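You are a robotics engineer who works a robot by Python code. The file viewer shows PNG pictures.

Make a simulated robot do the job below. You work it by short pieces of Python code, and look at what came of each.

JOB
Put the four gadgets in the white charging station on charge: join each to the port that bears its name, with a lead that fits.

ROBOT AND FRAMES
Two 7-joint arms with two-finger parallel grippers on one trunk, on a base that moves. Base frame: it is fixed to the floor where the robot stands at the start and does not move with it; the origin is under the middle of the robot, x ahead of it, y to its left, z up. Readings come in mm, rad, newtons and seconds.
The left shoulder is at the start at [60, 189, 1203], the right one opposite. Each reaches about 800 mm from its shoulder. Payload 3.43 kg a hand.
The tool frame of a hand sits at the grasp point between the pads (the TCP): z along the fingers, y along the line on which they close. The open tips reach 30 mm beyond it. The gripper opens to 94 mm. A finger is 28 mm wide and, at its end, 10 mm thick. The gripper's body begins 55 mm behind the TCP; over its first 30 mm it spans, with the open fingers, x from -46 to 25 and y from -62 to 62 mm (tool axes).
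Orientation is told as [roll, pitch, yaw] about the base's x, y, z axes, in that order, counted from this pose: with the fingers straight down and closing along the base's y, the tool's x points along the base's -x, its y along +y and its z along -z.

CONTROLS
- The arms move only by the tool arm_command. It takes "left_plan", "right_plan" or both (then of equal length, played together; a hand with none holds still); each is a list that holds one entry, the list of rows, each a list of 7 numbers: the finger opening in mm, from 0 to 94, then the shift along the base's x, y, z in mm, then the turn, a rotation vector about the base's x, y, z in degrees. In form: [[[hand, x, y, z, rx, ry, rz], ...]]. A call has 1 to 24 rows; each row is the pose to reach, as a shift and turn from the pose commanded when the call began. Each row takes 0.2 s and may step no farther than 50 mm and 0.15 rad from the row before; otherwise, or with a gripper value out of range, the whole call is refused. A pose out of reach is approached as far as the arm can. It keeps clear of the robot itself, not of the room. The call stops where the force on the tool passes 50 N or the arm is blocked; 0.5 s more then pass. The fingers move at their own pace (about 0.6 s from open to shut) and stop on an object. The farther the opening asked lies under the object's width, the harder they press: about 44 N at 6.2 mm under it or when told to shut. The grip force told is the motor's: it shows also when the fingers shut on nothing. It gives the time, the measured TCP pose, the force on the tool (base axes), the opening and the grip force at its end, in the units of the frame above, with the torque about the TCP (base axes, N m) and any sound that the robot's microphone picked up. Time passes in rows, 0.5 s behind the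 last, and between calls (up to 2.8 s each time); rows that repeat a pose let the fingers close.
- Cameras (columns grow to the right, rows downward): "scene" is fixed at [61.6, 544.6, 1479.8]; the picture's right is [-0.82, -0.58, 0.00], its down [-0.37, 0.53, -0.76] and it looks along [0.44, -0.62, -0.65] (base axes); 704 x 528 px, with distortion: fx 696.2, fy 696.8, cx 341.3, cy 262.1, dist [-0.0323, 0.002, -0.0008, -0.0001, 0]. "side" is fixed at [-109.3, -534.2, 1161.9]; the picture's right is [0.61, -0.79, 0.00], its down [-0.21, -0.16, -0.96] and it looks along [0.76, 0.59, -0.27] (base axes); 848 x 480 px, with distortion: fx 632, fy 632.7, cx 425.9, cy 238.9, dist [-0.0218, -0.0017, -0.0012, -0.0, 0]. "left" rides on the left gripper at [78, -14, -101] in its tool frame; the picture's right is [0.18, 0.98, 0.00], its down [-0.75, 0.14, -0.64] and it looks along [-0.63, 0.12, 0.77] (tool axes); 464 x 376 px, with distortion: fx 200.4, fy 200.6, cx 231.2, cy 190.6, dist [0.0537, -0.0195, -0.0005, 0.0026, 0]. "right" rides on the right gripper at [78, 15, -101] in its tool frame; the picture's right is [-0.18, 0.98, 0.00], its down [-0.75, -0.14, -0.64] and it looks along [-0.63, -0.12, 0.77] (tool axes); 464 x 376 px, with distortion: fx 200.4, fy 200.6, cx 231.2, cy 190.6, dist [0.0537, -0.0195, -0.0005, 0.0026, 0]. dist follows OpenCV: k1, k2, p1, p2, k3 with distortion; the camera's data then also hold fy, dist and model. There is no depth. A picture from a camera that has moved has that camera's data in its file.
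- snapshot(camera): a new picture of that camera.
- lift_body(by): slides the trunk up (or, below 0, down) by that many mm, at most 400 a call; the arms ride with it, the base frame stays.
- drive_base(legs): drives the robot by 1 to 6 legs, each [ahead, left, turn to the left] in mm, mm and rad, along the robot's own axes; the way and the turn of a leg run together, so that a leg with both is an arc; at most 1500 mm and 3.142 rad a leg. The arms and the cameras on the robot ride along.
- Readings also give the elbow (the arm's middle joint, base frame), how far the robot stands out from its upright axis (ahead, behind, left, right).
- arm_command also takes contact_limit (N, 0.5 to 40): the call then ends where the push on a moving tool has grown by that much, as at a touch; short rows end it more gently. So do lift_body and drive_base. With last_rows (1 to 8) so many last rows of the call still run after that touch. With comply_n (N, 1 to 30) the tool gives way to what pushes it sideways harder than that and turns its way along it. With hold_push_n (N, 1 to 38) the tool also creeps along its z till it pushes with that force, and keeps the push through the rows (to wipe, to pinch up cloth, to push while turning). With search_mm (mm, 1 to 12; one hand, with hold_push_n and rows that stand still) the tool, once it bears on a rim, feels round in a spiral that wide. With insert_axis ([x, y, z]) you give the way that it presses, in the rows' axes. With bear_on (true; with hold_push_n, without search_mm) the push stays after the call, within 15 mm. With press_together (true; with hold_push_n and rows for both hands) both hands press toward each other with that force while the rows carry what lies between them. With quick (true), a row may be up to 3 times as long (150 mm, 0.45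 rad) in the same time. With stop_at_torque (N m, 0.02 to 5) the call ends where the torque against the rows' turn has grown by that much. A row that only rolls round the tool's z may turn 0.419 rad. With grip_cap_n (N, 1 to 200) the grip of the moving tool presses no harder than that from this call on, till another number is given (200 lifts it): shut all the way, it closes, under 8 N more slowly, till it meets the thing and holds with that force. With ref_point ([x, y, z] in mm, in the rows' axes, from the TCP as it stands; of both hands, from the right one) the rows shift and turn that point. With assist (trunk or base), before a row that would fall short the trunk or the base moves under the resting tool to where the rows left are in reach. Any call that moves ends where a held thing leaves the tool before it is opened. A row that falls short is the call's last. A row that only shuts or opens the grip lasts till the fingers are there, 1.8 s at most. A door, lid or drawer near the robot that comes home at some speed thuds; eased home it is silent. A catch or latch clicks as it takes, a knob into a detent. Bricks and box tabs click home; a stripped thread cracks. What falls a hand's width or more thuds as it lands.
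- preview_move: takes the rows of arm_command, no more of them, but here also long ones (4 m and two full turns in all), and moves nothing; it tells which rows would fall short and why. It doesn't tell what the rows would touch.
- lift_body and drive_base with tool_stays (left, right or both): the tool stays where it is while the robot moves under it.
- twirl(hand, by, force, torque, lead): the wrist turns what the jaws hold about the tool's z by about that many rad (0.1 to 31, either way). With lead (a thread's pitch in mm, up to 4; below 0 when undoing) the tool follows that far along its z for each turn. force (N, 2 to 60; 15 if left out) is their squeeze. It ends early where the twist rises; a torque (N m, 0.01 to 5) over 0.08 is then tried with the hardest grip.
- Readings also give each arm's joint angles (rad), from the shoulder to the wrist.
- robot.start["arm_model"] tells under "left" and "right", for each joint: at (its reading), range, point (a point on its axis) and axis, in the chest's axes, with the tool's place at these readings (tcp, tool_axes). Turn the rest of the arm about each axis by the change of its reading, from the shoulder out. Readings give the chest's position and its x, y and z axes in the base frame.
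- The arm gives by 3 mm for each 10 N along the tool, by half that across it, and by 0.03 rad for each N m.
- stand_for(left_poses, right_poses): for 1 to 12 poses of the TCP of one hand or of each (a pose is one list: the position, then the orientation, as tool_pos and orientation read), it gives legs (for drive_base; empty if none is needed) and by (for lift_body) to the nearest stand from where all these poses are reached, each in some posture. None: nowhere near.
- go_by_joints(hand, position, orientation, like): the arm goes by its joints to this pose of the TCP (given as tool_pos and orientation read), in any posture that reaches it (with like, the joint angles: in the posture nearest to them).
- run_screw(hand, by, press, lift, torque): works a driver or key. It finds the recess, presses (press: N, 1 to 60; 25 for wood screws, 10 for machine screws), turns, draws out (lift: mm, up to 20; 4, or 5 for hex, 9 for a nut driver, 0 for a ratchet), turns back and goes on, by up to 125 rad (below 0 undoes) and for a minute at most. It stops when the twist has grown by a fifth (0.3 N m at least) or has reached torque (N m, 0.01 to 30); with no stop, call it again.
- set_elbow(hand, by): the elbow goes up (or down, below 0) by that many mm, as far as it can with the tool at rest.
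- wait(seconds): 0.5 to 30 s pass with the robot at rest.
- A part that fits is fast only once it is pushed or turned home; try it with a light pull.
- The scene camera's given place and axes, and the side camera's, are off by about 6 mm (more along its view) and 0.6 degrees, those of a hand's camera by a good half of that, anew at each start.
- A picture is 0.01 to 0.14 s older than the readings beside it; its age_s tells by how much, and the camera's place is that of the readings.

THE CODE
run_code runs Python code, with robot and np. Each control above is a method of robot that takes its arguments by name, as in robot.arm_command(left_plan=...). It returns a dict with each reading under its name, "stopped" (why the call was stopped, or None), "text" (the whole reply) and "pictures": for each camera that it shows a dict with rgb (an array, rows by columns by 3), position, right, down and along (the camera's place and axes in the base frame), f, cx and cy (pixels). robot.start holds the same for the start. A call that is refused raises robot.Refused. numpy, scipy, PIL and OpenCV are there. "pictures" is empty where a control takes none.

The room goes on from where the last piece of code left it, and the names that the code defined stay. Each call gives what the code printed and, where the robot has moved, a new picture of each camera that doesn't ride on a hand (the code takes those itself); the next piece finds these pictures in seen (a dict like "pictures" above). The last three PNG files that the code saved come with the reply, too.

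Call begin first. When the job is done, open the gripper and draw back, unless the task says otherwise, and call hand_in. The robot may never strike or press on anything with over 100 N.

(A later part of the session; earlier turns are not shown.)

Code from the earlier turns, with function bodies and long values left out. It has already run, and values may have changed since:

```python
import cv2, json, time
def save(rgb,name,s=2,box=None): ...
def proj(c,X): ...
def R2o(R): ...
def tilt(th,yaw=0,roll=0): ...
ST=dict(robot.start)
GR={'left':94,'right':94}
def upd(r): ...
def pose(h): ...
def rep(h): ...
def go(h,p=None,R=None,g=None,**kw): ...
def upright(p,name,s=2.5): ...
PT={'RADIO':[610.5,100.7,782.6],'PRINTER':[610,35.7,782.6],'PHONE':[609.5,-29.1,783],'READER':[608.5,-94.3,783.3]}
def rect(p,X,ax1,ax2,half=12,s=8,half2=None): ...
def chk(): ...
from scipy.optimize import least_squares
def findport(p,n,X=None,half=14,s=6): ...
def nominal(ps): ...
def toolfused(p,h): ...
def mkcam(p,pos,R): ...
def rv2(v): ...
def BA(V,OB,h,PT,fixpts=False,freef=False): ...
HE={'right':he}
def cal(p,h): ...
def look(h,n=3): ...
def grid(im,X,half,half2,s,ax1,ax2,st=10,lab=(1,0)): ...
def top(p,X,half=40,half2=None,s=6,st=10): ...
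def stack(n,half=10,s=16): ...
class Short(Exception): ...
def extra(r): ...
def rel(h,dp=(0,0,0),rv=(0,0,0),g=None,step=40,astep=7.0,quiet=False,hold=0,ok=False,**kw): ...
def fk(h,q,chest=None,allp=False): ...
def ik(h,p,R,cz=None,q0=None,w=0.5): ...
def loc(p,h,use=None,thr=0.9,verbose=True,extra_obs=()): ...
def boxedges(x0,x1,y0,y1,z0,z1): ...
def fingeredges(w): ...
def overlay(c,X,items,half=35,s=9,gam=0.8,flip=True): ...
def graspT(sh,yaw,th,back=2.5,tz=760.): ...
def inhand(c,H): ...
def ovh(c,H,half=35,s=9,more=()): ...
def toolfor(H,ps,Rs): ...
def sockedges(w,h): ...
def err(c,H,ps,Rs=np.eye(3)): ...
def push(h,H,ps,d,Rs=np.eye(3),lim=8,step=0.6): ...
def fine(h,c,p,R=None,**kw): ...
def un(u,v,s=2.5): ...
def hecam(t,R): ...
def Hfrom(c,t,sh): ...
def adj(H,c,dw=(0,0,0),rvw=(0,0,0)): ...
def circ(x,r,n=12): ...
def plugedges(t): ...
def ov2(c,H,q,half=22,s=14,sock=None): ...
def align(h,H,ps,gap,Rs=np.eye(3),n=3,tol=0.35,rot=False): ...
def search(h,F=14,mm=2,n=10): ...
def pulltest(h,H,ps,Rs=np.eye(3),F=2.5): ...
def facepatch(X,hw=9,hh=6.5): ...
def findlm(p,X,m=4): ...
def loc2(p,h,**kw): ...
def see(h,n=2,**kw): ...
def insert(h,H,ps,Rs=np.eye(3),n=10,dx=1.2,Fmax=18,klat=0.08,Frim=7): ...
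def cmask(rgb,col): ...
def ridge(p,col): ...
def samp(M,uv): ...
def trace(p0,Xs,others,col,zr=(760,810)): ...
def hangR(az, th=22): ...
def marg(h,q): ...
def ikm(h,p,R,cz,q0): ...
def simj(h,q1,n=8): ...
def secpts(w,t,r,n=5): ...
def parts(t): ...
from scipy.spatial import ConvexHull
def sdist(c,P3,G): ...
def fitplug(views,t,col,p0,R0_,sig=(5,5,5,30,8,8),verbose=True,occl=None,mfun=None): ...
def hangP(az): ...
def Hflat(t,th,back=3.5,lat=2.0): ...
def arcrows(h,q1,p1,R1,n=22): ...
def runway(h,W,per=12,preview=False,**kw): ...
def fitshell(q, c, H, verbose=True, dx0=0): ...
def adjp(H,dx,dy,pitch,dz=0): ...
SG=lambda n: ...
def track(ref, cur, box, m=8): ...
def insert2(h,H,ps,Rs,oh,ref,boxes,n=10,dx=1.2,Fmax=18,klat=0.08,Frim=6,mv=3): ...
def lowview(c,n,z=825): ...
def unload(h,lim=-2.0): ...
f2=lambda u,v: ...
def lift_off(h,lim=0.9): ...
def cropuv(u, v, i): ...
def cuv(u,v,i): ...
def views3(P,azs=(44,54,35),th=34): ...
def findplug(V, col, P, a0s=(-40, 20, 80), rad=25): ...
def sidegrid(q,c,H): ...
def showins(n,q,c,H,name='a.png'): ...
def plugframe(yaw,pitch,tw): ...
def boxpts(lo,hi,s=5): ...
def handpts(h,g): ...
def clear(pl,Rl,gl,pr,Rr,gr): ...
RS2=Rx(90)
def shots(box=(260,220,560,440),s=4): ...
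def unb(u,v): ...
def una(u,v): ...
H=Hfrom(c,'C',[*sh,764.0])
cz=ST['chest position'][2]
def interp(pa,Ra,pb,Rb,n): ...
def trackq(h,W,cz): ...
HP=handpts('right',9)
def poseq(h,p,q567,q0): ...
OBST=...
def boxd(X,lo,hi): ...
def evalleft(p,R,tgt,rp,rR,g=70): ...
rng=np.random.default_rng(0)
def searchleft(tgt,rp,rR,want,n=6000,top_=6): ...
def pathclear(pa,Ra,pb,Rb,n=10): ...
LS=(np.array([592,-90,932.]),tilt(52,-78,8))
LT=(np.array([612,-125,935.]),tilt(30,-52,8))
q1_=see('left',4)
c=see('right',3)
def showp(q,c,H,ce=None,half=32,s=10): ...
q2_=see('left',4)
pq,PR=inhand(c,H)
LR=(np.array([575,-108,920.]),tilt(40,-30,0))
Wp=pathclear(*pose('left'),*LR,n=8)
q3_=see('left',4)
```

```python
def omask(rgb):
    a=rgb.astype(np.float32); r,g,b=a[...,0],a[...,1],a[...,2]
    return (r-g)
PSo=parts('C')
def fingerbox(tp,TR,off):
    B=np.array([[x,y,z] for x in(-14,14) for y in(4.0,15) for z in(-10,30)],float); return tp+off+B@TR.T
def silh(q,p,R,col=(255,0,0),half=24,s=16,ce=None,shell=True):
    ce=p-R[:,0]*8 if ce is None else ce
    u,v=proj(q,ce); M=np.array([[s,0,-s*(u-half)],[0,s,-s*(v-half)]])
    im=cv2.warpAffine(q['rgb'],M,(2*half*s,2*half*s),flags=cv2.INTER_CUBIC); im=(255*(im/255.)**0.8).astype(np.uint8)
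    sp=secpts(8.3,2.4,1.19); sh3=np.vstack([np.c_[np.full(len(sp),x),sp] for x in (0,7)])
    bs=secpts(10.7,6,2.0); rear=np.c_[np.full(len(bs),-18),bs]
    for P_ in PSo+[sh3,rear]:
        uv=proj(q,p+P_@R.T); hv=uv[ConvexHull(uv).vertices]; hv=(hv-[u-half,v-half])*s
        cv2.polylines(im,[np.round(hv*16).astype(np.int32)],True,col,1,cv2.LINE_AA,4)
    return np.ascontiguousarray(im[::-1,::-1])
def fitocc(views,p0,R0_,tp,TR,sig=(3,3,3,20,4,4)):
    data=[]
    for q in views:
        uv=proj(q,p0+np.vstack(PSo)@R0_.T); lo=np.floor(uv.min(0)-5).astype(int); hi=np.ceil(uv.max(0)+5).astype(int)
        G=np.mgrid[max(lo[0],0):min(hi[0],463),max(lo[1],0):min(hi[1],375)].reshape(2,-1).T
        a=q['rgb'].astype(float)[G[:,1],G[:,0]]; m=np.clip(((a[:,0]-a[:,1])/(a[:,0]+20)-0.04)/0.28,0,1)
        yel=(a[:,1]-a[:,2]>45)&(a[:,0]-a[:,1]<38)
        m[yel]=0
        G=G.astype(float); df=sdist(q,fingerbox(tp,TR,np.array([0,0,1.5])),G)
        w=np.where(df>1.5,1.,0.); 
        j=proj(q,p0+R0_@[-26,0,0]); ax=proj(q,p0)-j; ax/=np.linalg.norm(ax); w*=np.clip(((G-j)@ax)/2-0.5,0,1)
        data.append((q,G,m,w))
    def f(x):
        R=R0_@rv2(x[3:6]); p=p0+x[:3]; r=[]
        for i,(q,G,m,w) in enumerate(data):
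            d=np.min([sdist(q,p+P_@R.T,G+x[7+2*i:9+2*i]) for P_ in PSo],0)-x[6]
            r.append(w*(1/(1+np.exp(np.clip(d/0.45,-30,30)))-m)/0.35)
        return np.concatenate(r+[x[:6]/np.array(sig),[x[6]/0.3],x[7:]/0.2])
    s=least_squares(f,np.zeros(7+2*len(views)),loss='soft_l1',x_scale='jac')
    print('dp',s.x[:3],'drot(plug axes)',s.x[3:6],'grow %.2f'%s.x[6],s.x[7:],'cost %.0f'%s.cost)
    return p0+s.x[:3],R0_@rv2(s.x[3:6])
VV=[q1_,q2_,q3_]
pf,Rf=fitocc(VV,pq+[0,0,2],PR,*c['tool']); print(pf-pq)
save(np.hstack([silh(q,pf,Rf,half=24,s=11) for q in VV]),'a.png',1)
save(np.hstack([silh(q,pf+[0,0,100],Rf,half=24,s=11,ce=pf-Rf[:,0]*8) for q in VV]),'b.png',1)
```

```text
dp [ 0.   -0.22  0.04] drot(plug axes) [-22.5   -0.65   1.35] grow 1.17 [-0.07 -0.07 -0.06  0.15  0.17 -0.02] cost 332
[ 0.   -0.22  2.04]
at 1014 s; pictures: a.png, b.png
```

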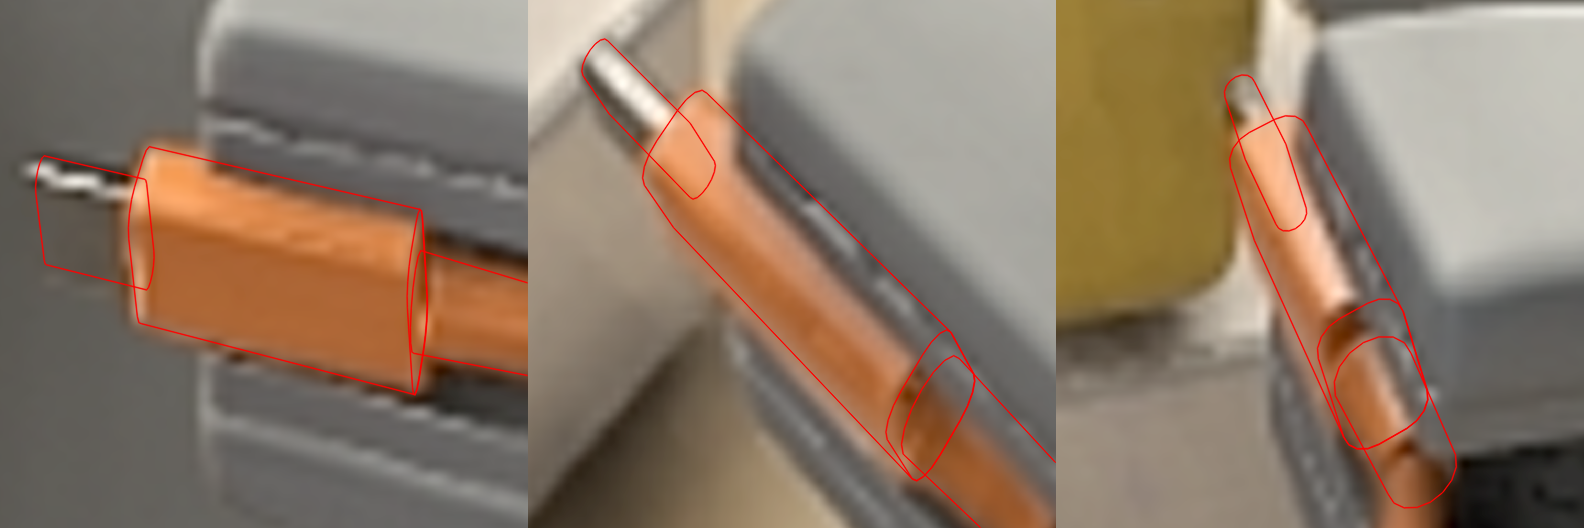

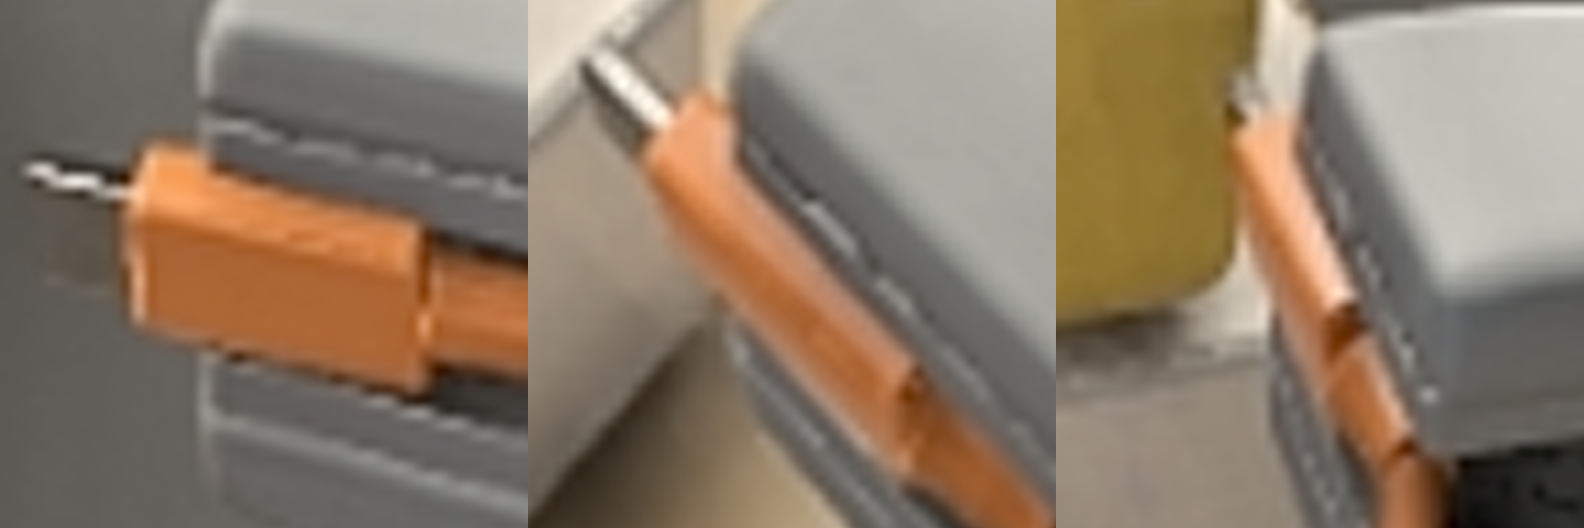

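```python
def searchleft2(tgt,want,yawr=(-70,5),thr=(5,45),n=9000,top_=6,vmin=45,dr=(130,230)):
    rp,rR=pose('right'); want=np.array(want,float); want/=np.linalg.norm(want); out=[]
    for i in range(n):
        th=rng.uniform(*thr); yw=rng.uniform(*yawr); ro=rng.uniform(-15,25); R=tilt(th,yw,ro)
        d=want+rng.normal(0,0.04,3); d/=np.linalg.norm(d); dist=rng.uniform(*dr)
        cp=tgt-d*dist; p=cp-R@HE['left'][0]
        v=(R@HE['left'][1]).T@d
        if v[2]<0.7 or v[1]/v[2]*200+190<vmin: continue
        dt=R.T@d
        if np.degrees(np.arctan2(-dt[0],dt[2]))>41: continue
        cp,uv,ang,occ,cl,cr_=evalleft(p,R,tgt,rp,rR)
        if occ or cl<20 or cr_<25: continue
        out.append((dist*(1+0.3*(1-v[2]))+200*np.linalg.norm(d-want),p,(th,yw,ro),dist,d,uv,cl,cr_))
    out.sort(key=lambda x:x[0]); res=[]
    for o in out[:120]:
        q,e,m=ikm('left',o[1],tilt(*o[2]),cz,np.array(ST['left_joint angles']))
        if e<0.5 and m>0.06:
            res.append(o); print('p',o[1].round(),'t',np.round(o[2]),'dist %.0f'%o[3],'dir',o[4],'uv',o[5].round(),'cl %.0f %.0f'%o[6:8],q)
            if len(res)>=top_: break
    return res
r4=searchleft2(pf+[3,0,0],[0.3,0.0,-0.95])
```

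```text
at 1014 s; pictures: none, as the robot has not moved
```

```python
def searchleft3(tgt,want,rp,rR,yawr=(-70,15),thr=(5,45),n=14000,top_=6,vmin=40,dr=(130,240)):
    want=np.array(want,float); want/=np.linalg.norm(want); out=[]
    for i in range(n):
        th=rng.uniform(*thr); yw=rng.uniform(*yawr); ro=rng.uniform(-15,30); R=tilt(th,yw,ro)
        d=want+rng.normal(0,0.04,3); d/=np.linalg.norm(d); dist=rng.uniform(*dr)
        cp=tgt-d*dist; p=cp-R@HE['left'][0]
        v=(R@HE['left'][1]).T@d
        if v[2]<0.7 or v[1]/v[2]*200+190<vmin: continue
        dt=R.T@d
        if np.degrees(np.arctan2(-dt[0],dt[2]))>41: continue
        cp,uv,ang,occ,cl,cr_=evalleft(p,R,tgt,rp,rR)
        if occ or cl<20 or cr_<25: continue
        out.append((dist*(1+0.3*(1-v[2]))+200*np.linalg.norm(d-want),p,(th,yw,ro),dist,d,uv,cl,cr_))
    out.sort(key=lambda x:x[0]); res=[]; print(len(out))
    for o in out[:250]:
        q,e,m=ikm('left',o[1],tilt(*o[2]),cz,np.array(ST['left_joint angles']))
        if e<0.5 and m>0.06:
            res.append(o); print('p',o[1].round(),'t',np.round(o[2]),'dist %.0f'%o[3],'dir',o[4],'uv',o[5].round(),'cl %.0f %.0f'%o[6:8],q)
            if len(res)>=top_: break
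    return res
rp,rR=pose('right')
r4=searchleft3(pf+[3,0,0],[0.42,0.0,-0.9],rp,rR)
r5=searchleft3(pf+[-57,0,0],[0.35,0.0,-0.93],rp-[60,0,0],rR)
```

```text
2186
p [ 624. -109.  937.] t [ 27.   7. -11.] dist 169 dir [ 0.48  0.02 -0.88] uv [259.  40.] cl 35 66 [-0.53  0.89  0.07  0.91 -0.2   0.79  0.8 ]
p [ 623. -113.  926.] t [27. -5. -1.] dist 160 dir [ 0.53 -0.04 -0.85] uv [231.  51.] cl 21 49 [-0.55  0.96  0.05  0.85 -0.26  0.88  0.59]
p [618. -99. 933.] t [ 18.  11. -15.] dist 178 dir [ 0.44 -0.05 -0.9 ] uv [249.  65.] cl 30 63 [-0.47  0.92  0.05  0.87 -0.    0.89  0.71]
2088
p [ 579. -142.  905.] t [ 16.  -5. -14.] dist 146 dir [ 0.38  0.05 -0.92] uv [297.  75.] cl 24 35 [-0.54  0.91  0.09  0.93  0.11  0.86  0.43]
p [ 582. -132.  912.] t [22. -9. -9.] dist 144 dir [ 0.42 -0.02 -0.91] uv [274.  47.] cl 21 41 [-0.56  0.83  0.13  1.03 -0.03  0.74  0.45]
p [ 580. -123.  910.] t [ 21. -10.   2.] dist 144 dir [ 0.44 -0.02 -0.9 ] uv [235.  47.] cl 21 45 [-0.6   0.88  0.1   0.96 -0.22  0.88  0.53]
p [ 581. -136.  924.] t [ 21. -10. -10.] dist 157 dir [ 0.38 -0.01 -0.93] uv [285.  42.] cl 25 45 [-0.55  0.83  0.11  1.    0.04  0.8   0.39]
p [ 577. -130.  920.] t [ 19.  -3. -11.] dist 158 dir [ 0.39  0.02 -0.92] uv [278.  57.] cl 26 46 [-0.55  0.83  0.11  1.   -0.    0.82  0.53]
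p [ 582. -128.  920.] t [ 22.   2. -13.] dist 153 dir [ 0.39  0.06 -0.92] uv [292.  48.] cl 25 56 [-0.55  0.79  0.14  1.06 -0.04  0.72  0.67]
at 1014 s; pictures: none, as the robot has not moved
```

```python
LU=(np.array([614,-112,935.]),tilt(26,0,-8))
Wp=pathclear(*pose('left'),*LU,n=8); runway('left',Wp,per=8,contact_limit=4)
q4_=see('left',4); upright(q4_,'a.png')
d=pf-q4_['position']; print(d/np.linalg.norm(d))
VV=[q1_,q2_,q3_,q4_]
rows=[]
for ro in (0,-12,-24):
    Rr=PR@rv2([ro,0,0]); rows.append(np.hstack([silh(q,pf,Rr,half=13,s=16,ce=pf) for q in (q2_,q4_)]+[silh(q4_,pf+[0,0,100],Rr,half=13,s=16,ce=pf)]))
save(np.vstack(rows),'b.png',1)
```

```text
min clear [32. 32.] end uv [241.  88.] ang 12 False dist 188 dir [ 0.62 -0.02 -0.79]
left p [ 614.2 -114.7  934.9] o [ -8.88 -25.78   3.95] F [-0.1, 0.8, -0.6] M [-0.01, -0.02, -0.04] w 70.4 g 0.0 stop None t 1016.0
[-0.539, 0.871, 0.079, 0.958, -0.169, 0.778, 0.665] []
loc left tool [ 615.06 -114.76  934.47] [ -8.75 -25.7    3.62] corr [ 0.84 -0.31 -0.46  0.1   0.02 -0.26] {'printer': 0.15, 't4': 0.05, 't10': 0.16, 't11': 0.08}
[ 0.51 -0.01 -0.86]
at 1016 s; pictures: scene, side, a.png, b.png
```

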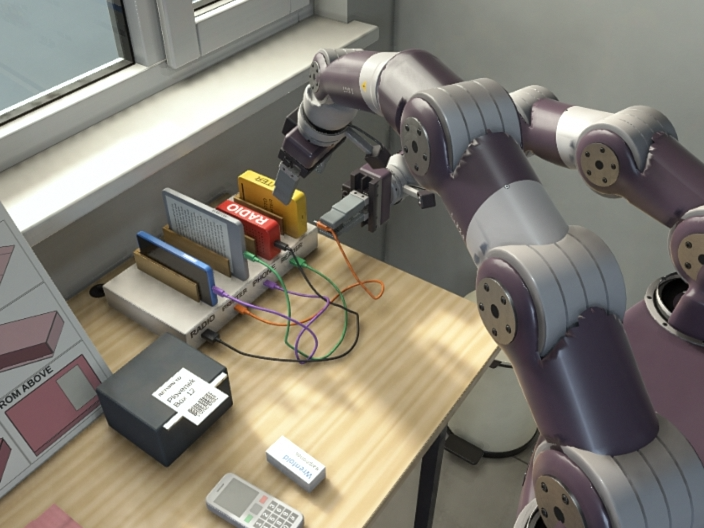

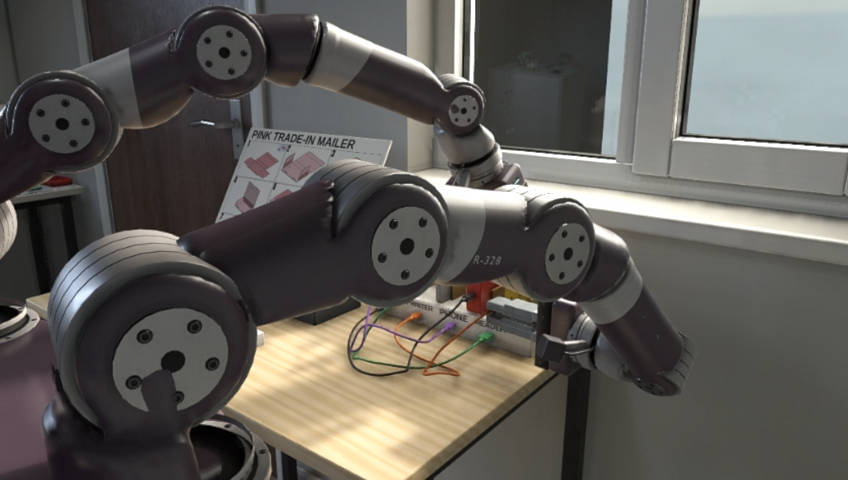

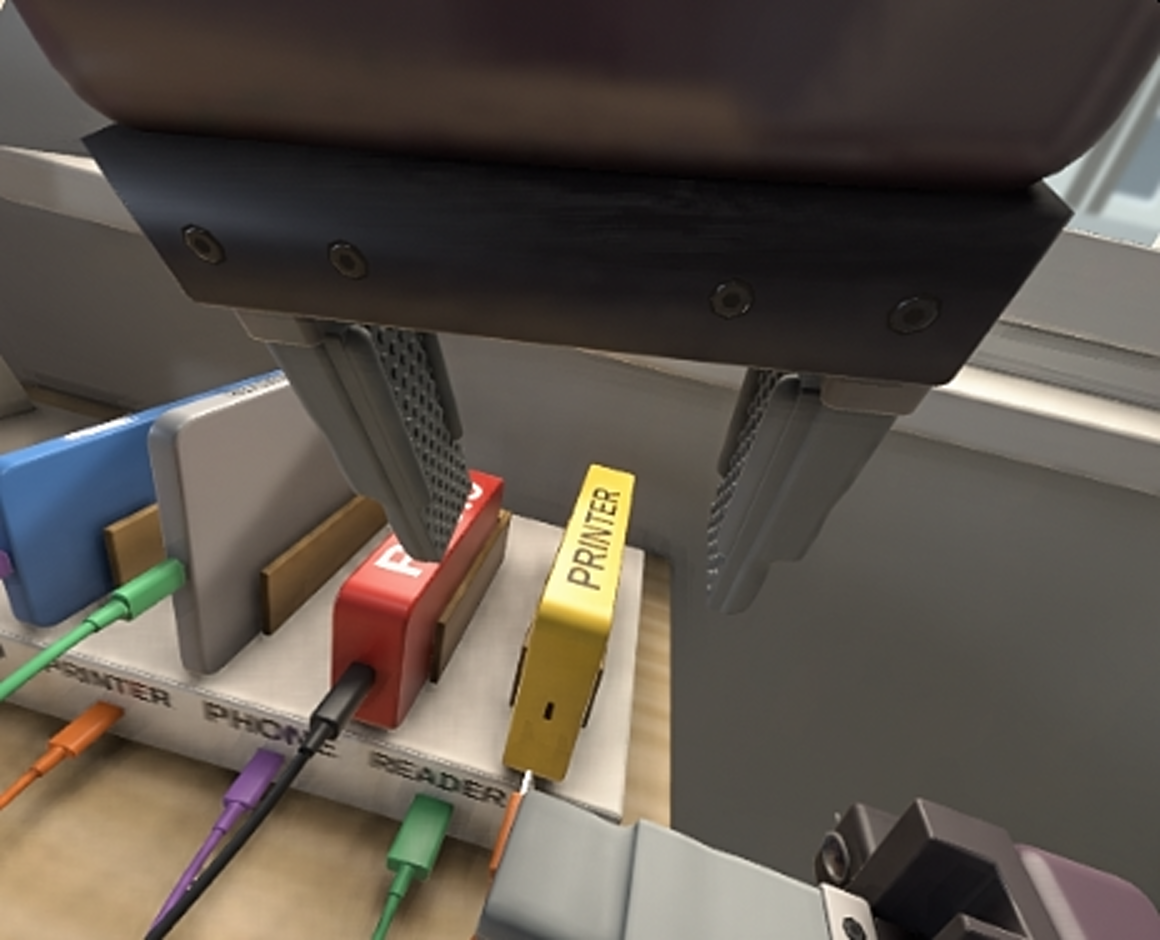

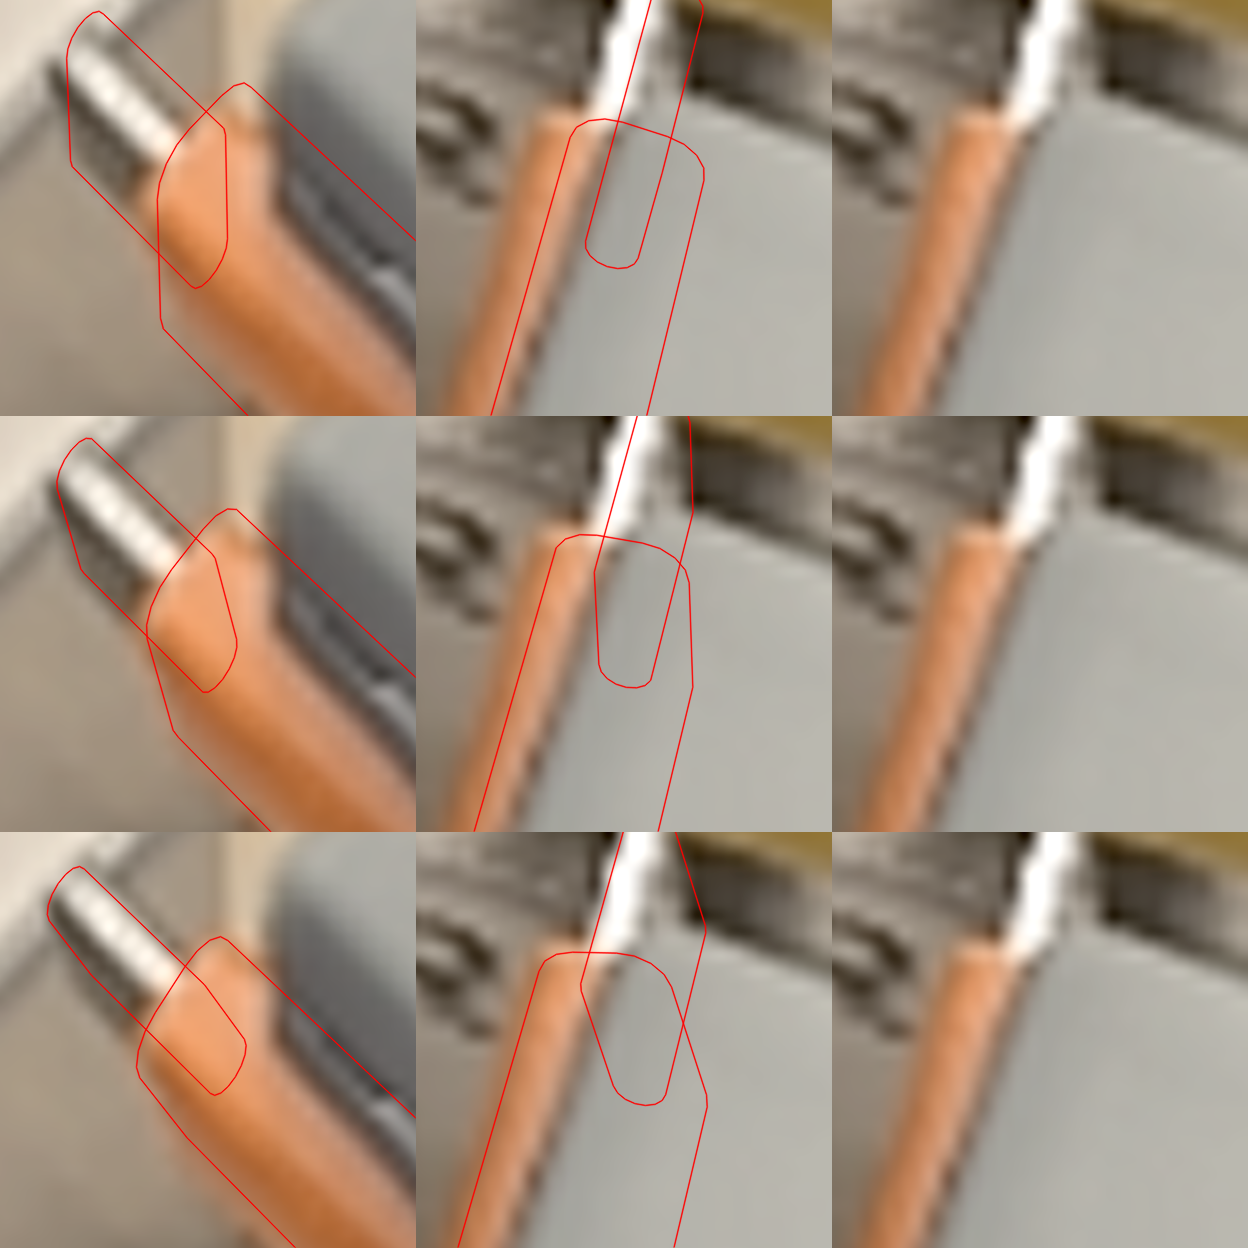

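```python
def setH(c,p,R): tp,TR=c['tool']; return dict(t='C',p=TR.T@(p-tp),R=TR.T@R)
pn=pf+[0,0.9,-0.2]; Rn_=PR@rv2([-10,0,0])
save(np.hstack([silh(q,pn,Rn_,half=16,s=12,ce=pn-[3,0,0]) for q in VV]),'b.png',1)
H0_=H; H=setH(c,pn,Rn_); print(H)
pI,RI=toolfor(H,PT['printer'],RS2); print(pI,np.degrees(R2o(RI)))
for z_ in (1003,950): print(ikm('right',pI+[3,0,0],RI,z_,np.array(ST['right_joint angles'])))
X=pI+HP@RI.T; print([round(boxd(X,*b),1) for b in OBST[:5]], 'table',boxd(X,(275,-190,700),(770,400,761)))
p0,R0c=pose('right'); runway('right',interp(p0,R0c,pI+[6,0,0],RI,6),per=24,preview=True)
```

```text
{'t': 'C', 'p': array([-18.2 ,   0.84,  29.71]), 'R': array([[-1.  ,  0.01, -0.07],
       [-0.  ,  0.98,  0.17],
       [ 0.07,  0.17, -0.98]])}
[ 606.46 -150.26  836.35] [99.98  0.66 -3.76]
(array([ 0.29,  1.91, -0.21,  0.34, -1.52, -1.85,  2.7 ]), np.float64(0.265898235604826), np.float64(0.15899574596353405))
(array([ 0.29,  1.49,  0.09,  0.6 , -1.55, -1.85,  2.57]), np.float64(0.0015790990720582476), np.float64(0.1539650377346269))
[np.float64(186.2), np.float64(120.3), np.float64(46.5), np.float64(3.6), np.float64(12.0)] table 19.306055446705585
right hand would fall short: row 6 (row 6: the arm is stretched; short by 6.0 mm and 0.017 rad; the last pose is in reach with the trunk moved by -50.0 mm; with assist the robot looks for a place from which the rows are in reach)
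at 1016 s; pictures: scene, side, b.png
```

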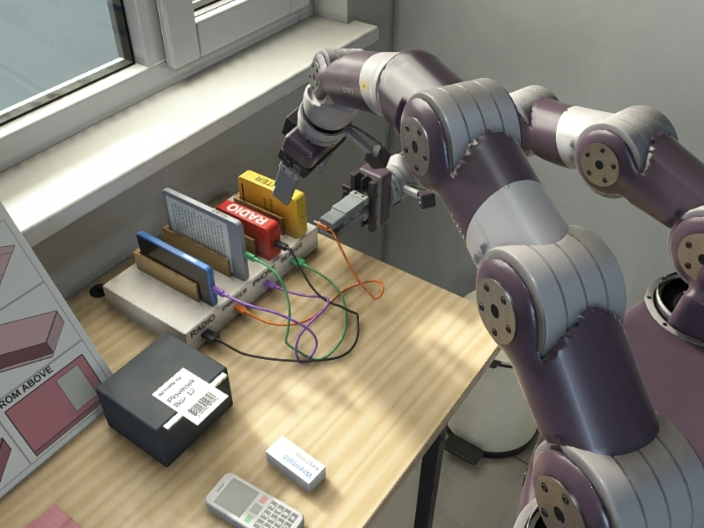

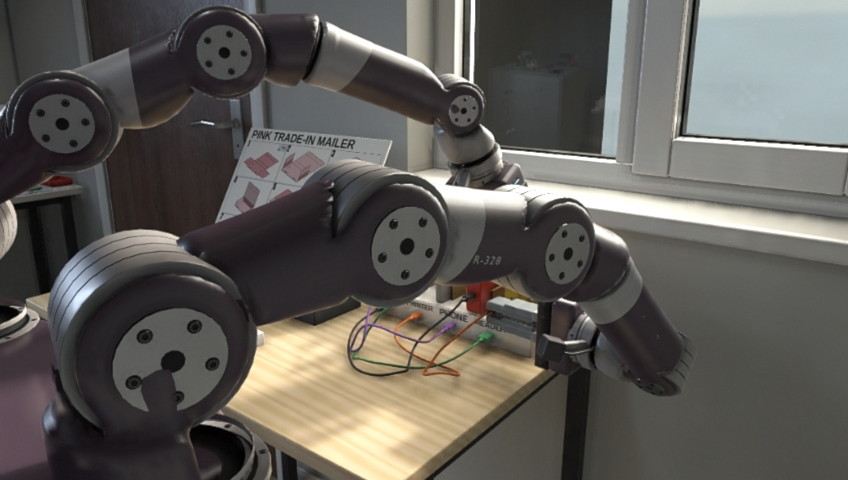

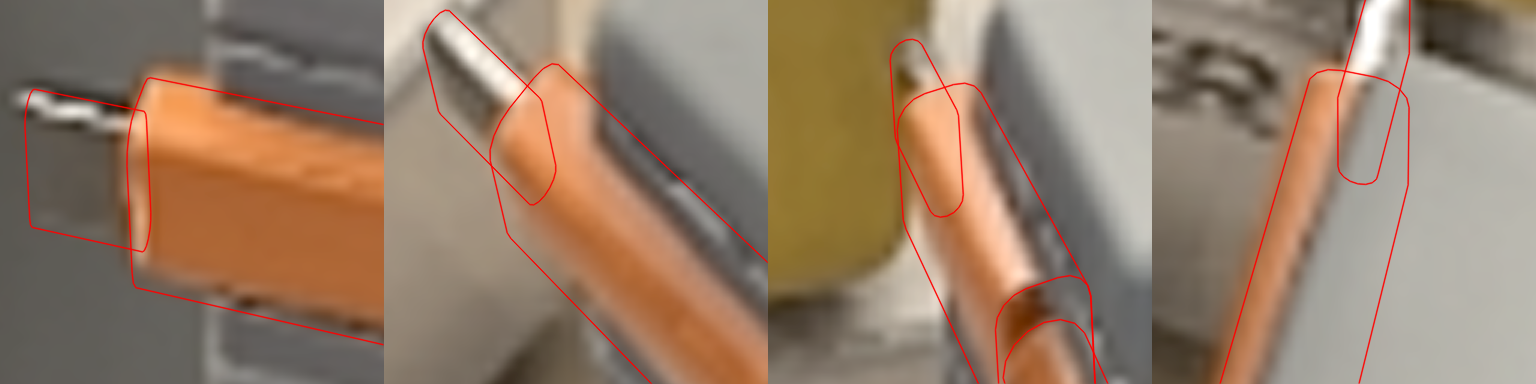

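```python
pn=pf+[0,0.55,0.15]; Rn_=PR@rv2([-15,0,0])
save(np.hstack([silh(q,pn,Rn_,half=16,s=12,ce=pn-[3,0,0]) for q in VV]),'b.png',1)
H=setH(c,pn,Rn_); pI,RI=toolfor(H,PT['printer'],RS2); print(pI,np.degrees(R2o(RI)))
X=pI+HP@RI.T; print([round(float(boxd(X,*b)),1) for b in OBST[:5]], 'table',boxd(X,(275,-190,700),(770,400,761)))
ql=np.array(ST['left_joint angles'])
for z_ in (950,920,890):
    print(z_,ikm('right',pI+[6,0,0],RI,z_,np.array(ST['right_joint angles'])))
    for L_ in [(LU[0],tilt(32,0,-8)),(LT[0],tilt(34,-50,4)),(LS[0],tilt(56,-72,8)),LR]:
        print('    ',ikm('left',L_[0],L_[1],z_,ql))
print({k:v for k,v in ST.items() if 'stands' in k or 'ahead' in k or 'trunk' in k}); print(ST['text'][-900:] if 'text' in ST else ST.keys())
```

```text
[ 606.46 -149.23  833.7 ] [104.97   0.99  -3.68]
[184.0, 118.2, 44.3, 3.6, 7.9] table 11.66796662142117
950 (array([ 0.28,  1.61,  0.03,  0.51, -1.46, -1.89,  2.63]), np.float64(0.0031061441667045195), np.float64(0.11878699763667733))
     (array([-0.55,  0.78,  0.06,  1.  , -0.26,  0.78,  0.73]), np.float64(0.00021410587212418423), np.float64(0.1842937105719602))
     (array([-0.46,  0.78,  0.07,  1.  ,  0.26,  0.74, -0.58]), np.float64(0.0002217723455320959), np.float64(0.21804705219356002))
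     (array([-0.25,  0.62,  0.2 ,  1.32,  1.29,  0.75, -1.98]), np.float64(0.0008539529630655033), np.float64(0.2059470696359441))
     (array([-0.52,  0.53,  0.2 ,  1.38,  0.01,  0.34, -0.01]), np.float64(0.0009931312268227778), np.float64(0.6191901677689571))
920 (array([ 0.28,  1.47,  0.09,  0.61, -1.47, -1.89,  2.61]), np.float64(0.001397559195568774), np.float64(0.11686636912052939))
     (array([-0.55,  0.78,  0.02,  0.93, -0.23,  0.87,  0.7 ]), np.float64(6.395534786598044e-05), np.float64(0.0922946712100926))
     (array([-0.46,  0.78,  0.03,  0.94,  0.24,  0.83, -0.54]), np.float64(7.76191625841176e-05), np.float64(0.12688643218729156))
     (array([-0.25,  0.59,  0.17,  1.29,  1.21,  0.78, -1.87]), np.float64(0.0008641326860583927), np.float64(0.18100432379666087))
     (array([-0.52,  0.5 ,  0.16,  1.35,  0.01,  0.43, -0.01]), np.float64(0.0009969252083544822), np.float64(0.5345237559832173))
890 (array([ 0.28,  1.36,  0.13,  0.68, -1.47, -1.89,  2.61]), np.float64(0.0006824052340708419), np.float64(0.11745390333418104))
     (array([-0.55,  0.89, -0.21,  0.96, -0.22,  0.96,  0.67]), np.float64(0.2800344763122942), np.float64(1.432187701766452e-14))
     (array([-0.46,  0.8 , -0.02,  0.86,  0.22,  0.94, -0.51]), np.float64(0.0002283269251949586), np.float64(0.023747213803464895))
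     (array([-0.25,  0.58,  0.14,  1.26,  1.13,  0.81, -1.76]), np.float64(0.000854858661265795), np.float64(0.14850027053154669))
     (array([-0.52,  0.49,  0.13,  1.31,  0.01,  0.51, -0.01]), np.float64(0.0009816114045474887), np.float64(0.4454059750114845))
{'trunk travel left (down, up)': [-581.0, 409.0], 'stands out': [640.0, 230.0, 278.0, 395.0]}
 [614.2, -114.7, 934.9]
left_orientation: [-0.155, -0.45, 0.069]
left_wrist_force: [-0.1, 0.8, -0.6]
left_moment: [-0.01, -0.02, -0.04]
left_gripper_width: 70.4
left_grasp_force: 0.0
left_joint angles: [-0.539, 0.871, 0.079, 0.958, -0.169, 0.778, 0.665]
left_elbow: [289.3, 49.2, 1176.2]
right_tool_pos: [574.6, -150.4, 842.0]
right_orientation: [1.57, 0.002, -0.072]
right_wrist_force: [0.2, 0.2, -0.2]
right_moment: [0.0, -0.01, 0.01]
right_gripper_width: 9.2
right_grasp_force: 43.6
right_joint angles: [0.319, 1.319, 0.237, 0.826, -1.752, -1.74, 2.313]
right_elbow: [357.2, -290.0, 1016.2]
left joints allow a turn about the tool's z of: [3.665, -2.269]
trunk travel left (down, up): [-581.0, 409.0]
robot x, y, heading: [-4.2, -2.6, -0.002]
stands out: [640.0, 230.0, 278.0, 395.0]
chest position: [2.2, -1.8, 1009.6]
chest axes: [[1.0, 0.0, -0.0027], [0.0, 1.0, 0.0013], [0.0027, -0.0013, 1.0]]
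at 1016 s; pictures: b.png
```

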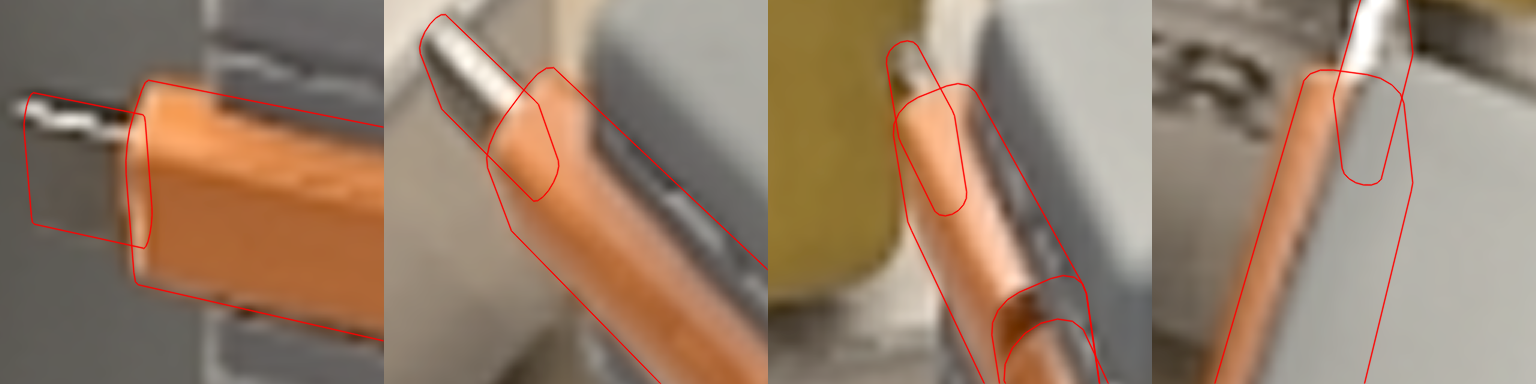

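```python
LU=(np.array([618,-112,940.]),tilt(33,0,-8))
Wp=pathclear(*pose('left'),*LU,n=3); runway('left',Wp,per=8,contact_limit=4)
rel('right',[-15,0,0],step=5,contact_limit=3)
r=robot.lift_body(by=-85,tool_stays='both',contact_limit=5); upd(r); print(r['stopped'],extra(r)); rep('left'); rep('right'); print(ST['chest position'],ST['left_joint angles'],ST['right_joint angles'],ST['right_elbow'])
cz=ST['chest position'][2]
p0,R0c=pose('right'); runway('right',interp(p0,R0c,pI+[8,0,0],RI,6),per=24,preview=True)
```

```text
min clear [34. 54.] end uv [247.  66.] ang 8 False dist 183 dir [ 0.65 -0.01 -0.76]
left p [ 615.8 -111.4  939.4] o [ -9.74 -32.66   4.93] F [0.2, -0.5, 0.3] M [0.0, -0.01, -0.02] w 70.4 g 0.1 stop None t 1017.1
[-0.555, 0.773, 0.15, 1.068, -0.33, 0.606, 0.813] []
right p [ 560.9 -150.2  841.6] o [90.07  0.11 -4.13] F [0.7, -0.2, -0.3] M [0.02, -0.01, 0.02] w 9.2 g 44.0 stop None t 1018.1
None []
left p [ 616.2 -111.8  940.2] o [ -9.51 -32.6    4.93] F [0.5, 0.4, 0.1] M [-0.01, -0.01, -0.01] w 70.4 g 0.0 stop None t 1024.0
right p [ 561.  -150.2  841.5] o [90.07  0.11 -4.13] F [0.6, -0.3, -0.1] M [-0.02, -0.01, 0.03] w 9.2 g 44.3 stop None t 1024.0
[3.3, -2.5, 926.7] [-0.555, 0.747, 0.084, 0.916, -0.25, 0.846, 0.705] [0.33, 1.012, 0.333, 1.016, -1.756, -1.751, 2.334] [340.5, -284.1, 1012.5]
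every row is in reach
at 1024 s; pictures: scene, side
```

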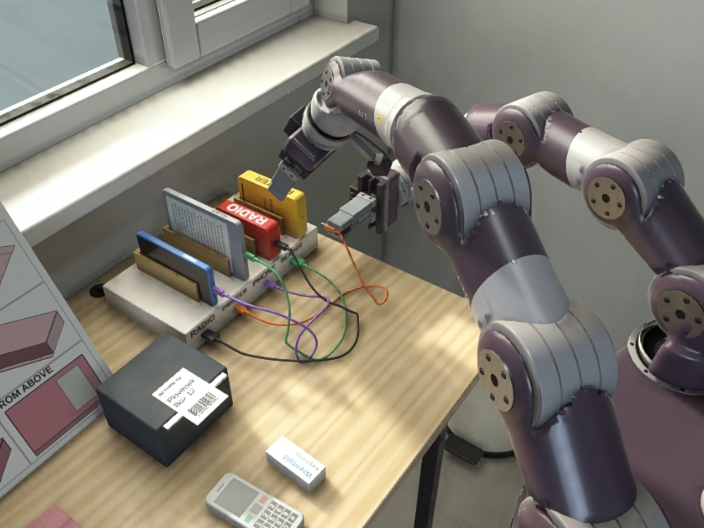

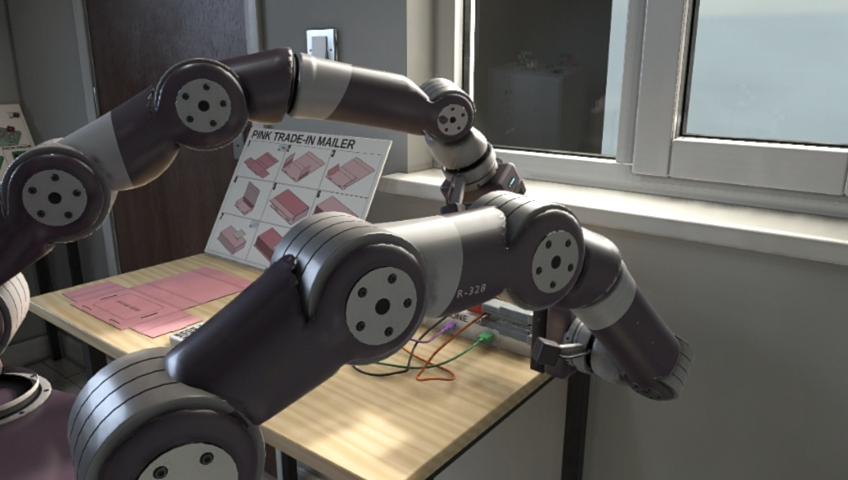

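```python
p0,R0c=pose('right')
runway('right',interp(p0,R0c,pI-[42,0,0],RI,6),per=6,contact_limit=3)
go('right',pI-[15,0,0],RI,step=4,contact_limit=2.5)
c=see('right',3); q4_=see('left',4); err(c,H,PT['printer'],RS2)
pq,PR=inhand(c,H)
def silh2(q,p,R,half=20,s=14):
    ce=(p+PT['printer'])/2
    a=silh(q,p+[0,0,200],R,half=half,s=s,ce=ce); b=silh(q,p,R,half=half,s=s,ce=ce)[::-1,::-1].copy()
    u,v=proj(q,ce); sp=secpts(8.6,2.8,1.0); uv=proj(q,PT['printer']+np.c_[np.zeros(len(sp)),sp]@RS2.T); hv=(uv-[u-half,v-half])*s
    cv2.polylines(b,[np.round(hv*16).astype(np.int32)],True,(0,255,255),1,cv2.LINE_AA,4)
    return np.hstack([a,b[::-1,::-1]])
save(silh2(q4_,pq,PR),'b.png',1); upright(q4_,'a.png')
```

```text
right p [ 564.4 -149.2  833.1] o [104.91   1.2   -3.67] F [0.4, 0.6, 0.4] M [-0.02, 0.01, 0.02] w 9.2 g 43.7 stop None t 1025.6
[0.314, 1.19, 0.307, 0.918, -1.576, -1.925, 2.347] []
right p [ 591.8 -151.5  835.3] o [105.25   0.74  -3.67] F [-0.3, 0.8, 0.2] M [-0.06, -0.01, 0.02] w 9.2 g 44.0 stop None t 1027.6
loc right tool [ 591.16 -150.5   838.26] [105.43   0.74  -3.58] corr [-0.68  1.16  2.59  0.21 -0.02  0.02] {'t9': 0.01, 't10': 0.03, 't11': 0.03}
loc left tool [ 617.54 -110.87  940.42] [ -9.57 -32.62   4.78] corr [ 0.54  0.09  0.53 -0.05 -0.09 -0.23] {'t4': 0.03, 't5': 0.07, 't6': 0.16, 't9': 0.07, 't10': 0.03, 't11': 0.01}
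tip-socket [-8.38 -1.3   4.9 ] rot [ 0.44 -0.27  0.09]
at 1028 s; pictures: scene, side, b.png, a.png
```

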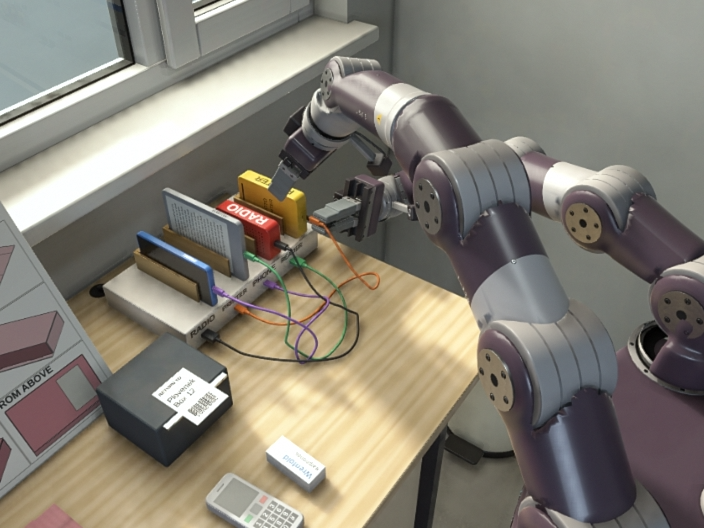

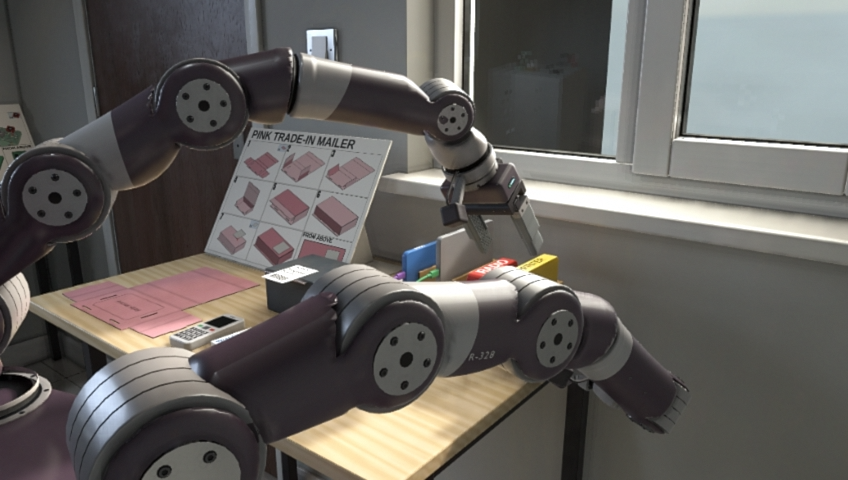

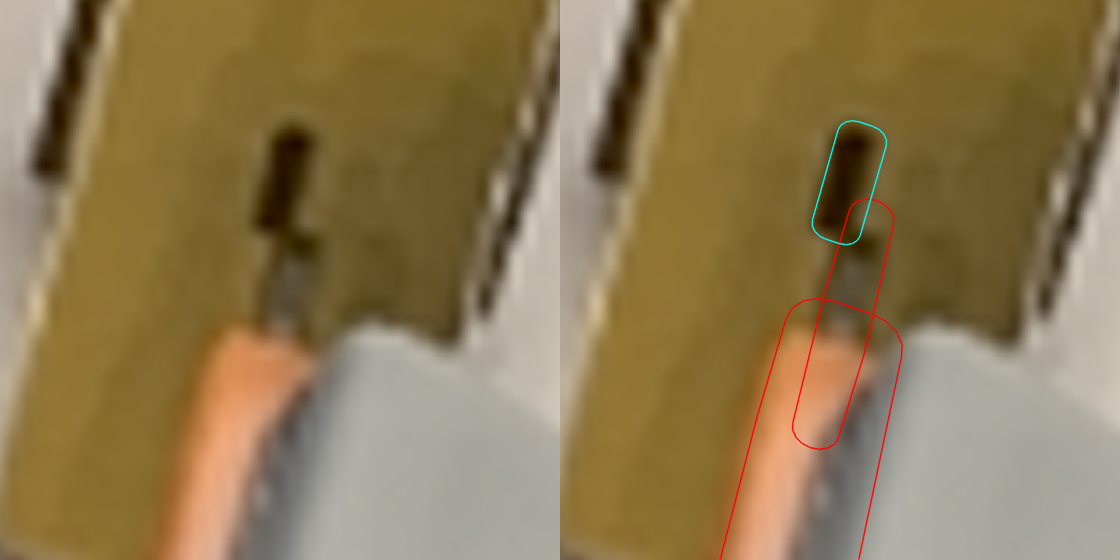

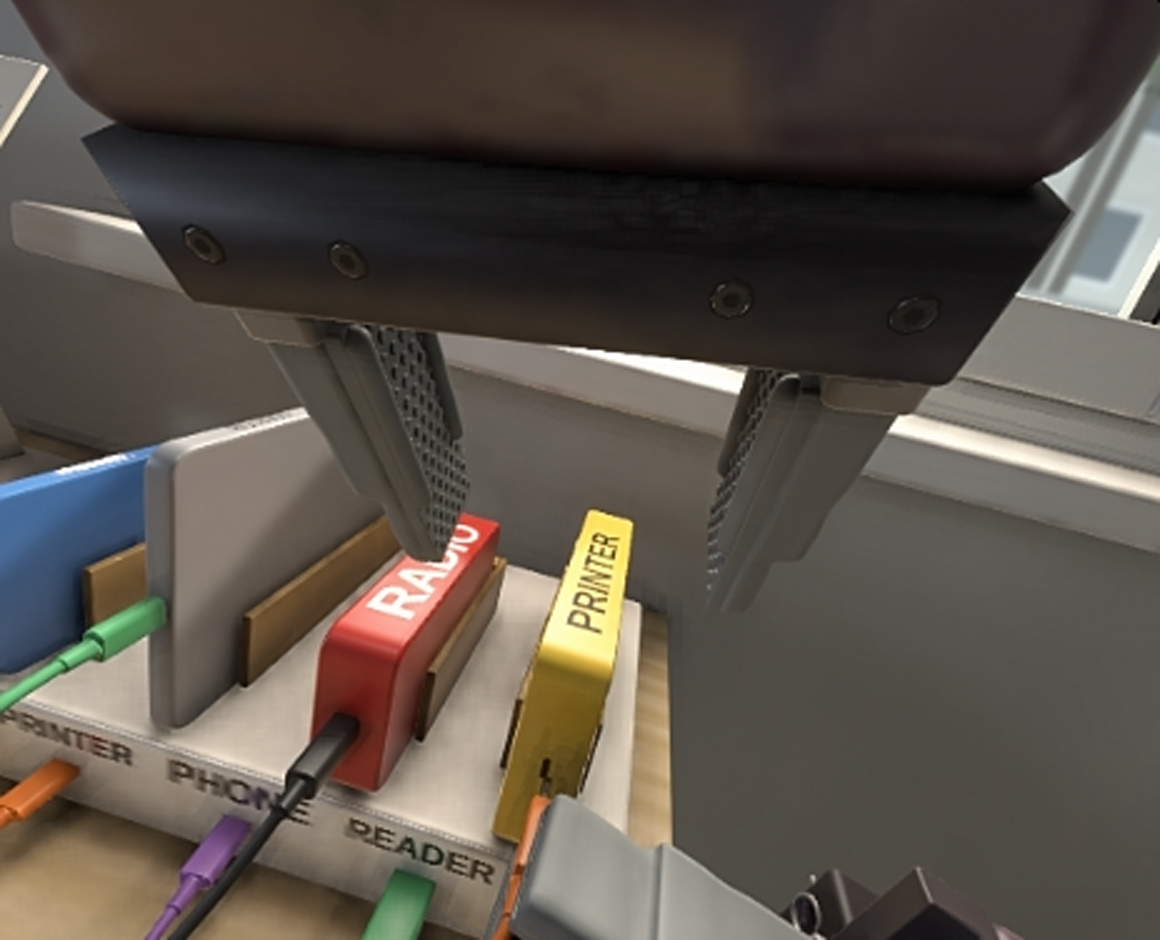

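```python
LT=(np.array([612,-122,938.]),tilt(36,-50,4)); LS=(np.array([592,-90,932.]),tilt(56,-72,8))
Wp=pathclear(*pose('left'),*LT,n=8); runway('left',Wp,per=8,contact_limit=4); q2_=see('left',4)
Wp=pathclear(*pose('left'),*LS,n=6); runway('left',Wp,per=8,contact_limit=4); q1_=see('left',4)
c=see('right',4); upright(c,'c.png')
pq,PR=inhand(c,H); err(c,H,PT['printer'],RS2)
pn=pq+[0,0,-2.4]
save(np.vstack([silh2(q,pn,PR,18,12) for q in (q1_,q2_,q4_)]),'b.png',1)
```

```text
min clear [33. 49.] end uv [245.  65.] ang 7 False dist 180 dir [ 0.54 -0.44 -0.72]
left p [ 610.8 -121.3  937.8] o [  4.87 -35.98 -52.88] F [1.2, -0.1, 0.1] M [0.02, 0.0, -0.02] w 70.4 g 0.0 stop None t 1029.7
[-0.452, 0.7, 0.122, 0.972, 0.279, 0.756, -0.59] []
loc left tool [ 611.57 -121.57  938.7 ] [  4.96 -36.04 -52.91] corr [ 0.57 -0.21  0.59 -0.02 -0.07 -0.  ] {'printer': 0.01}
min clear [33. 44.] end uv [252.  61.] ang 6 False dist 182 dir [ 0.44 -0.78 -0.44]
left p [594.7 -90.4 931.6] o [ 14.04 -55.06 -83.31] F [0.4, 0.5, -0.6] M [-0.01, -0.01, 0.01] w 70.4 g 0.0 stop None t 1031.6
[-0.26, 0.485, 0.442, 1.114, 1.19, 0.773, -1.838] []
loc left tool [594.65 -91.04 932.27] [ 14.18 -55.06 -83.36] corr [ 0.33  0.07  0.21 -0.   -0.04  0.01] {'printer': 0.0}
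loc right tool [ 591.65 -148.9   837.64] [105.39   0.77  -3.56] corr [ 0.01  0.2   2.38  0.32 -0.05 -0.02] {'t9': 0.05, 't10': 0.01, 't11': 0.04}
tip-socket [-7.89  0.32  4.24] rot [ 0.4  -0.24  0.11]
at 1032 s; pictures: scene, side, c.png, b.png
```

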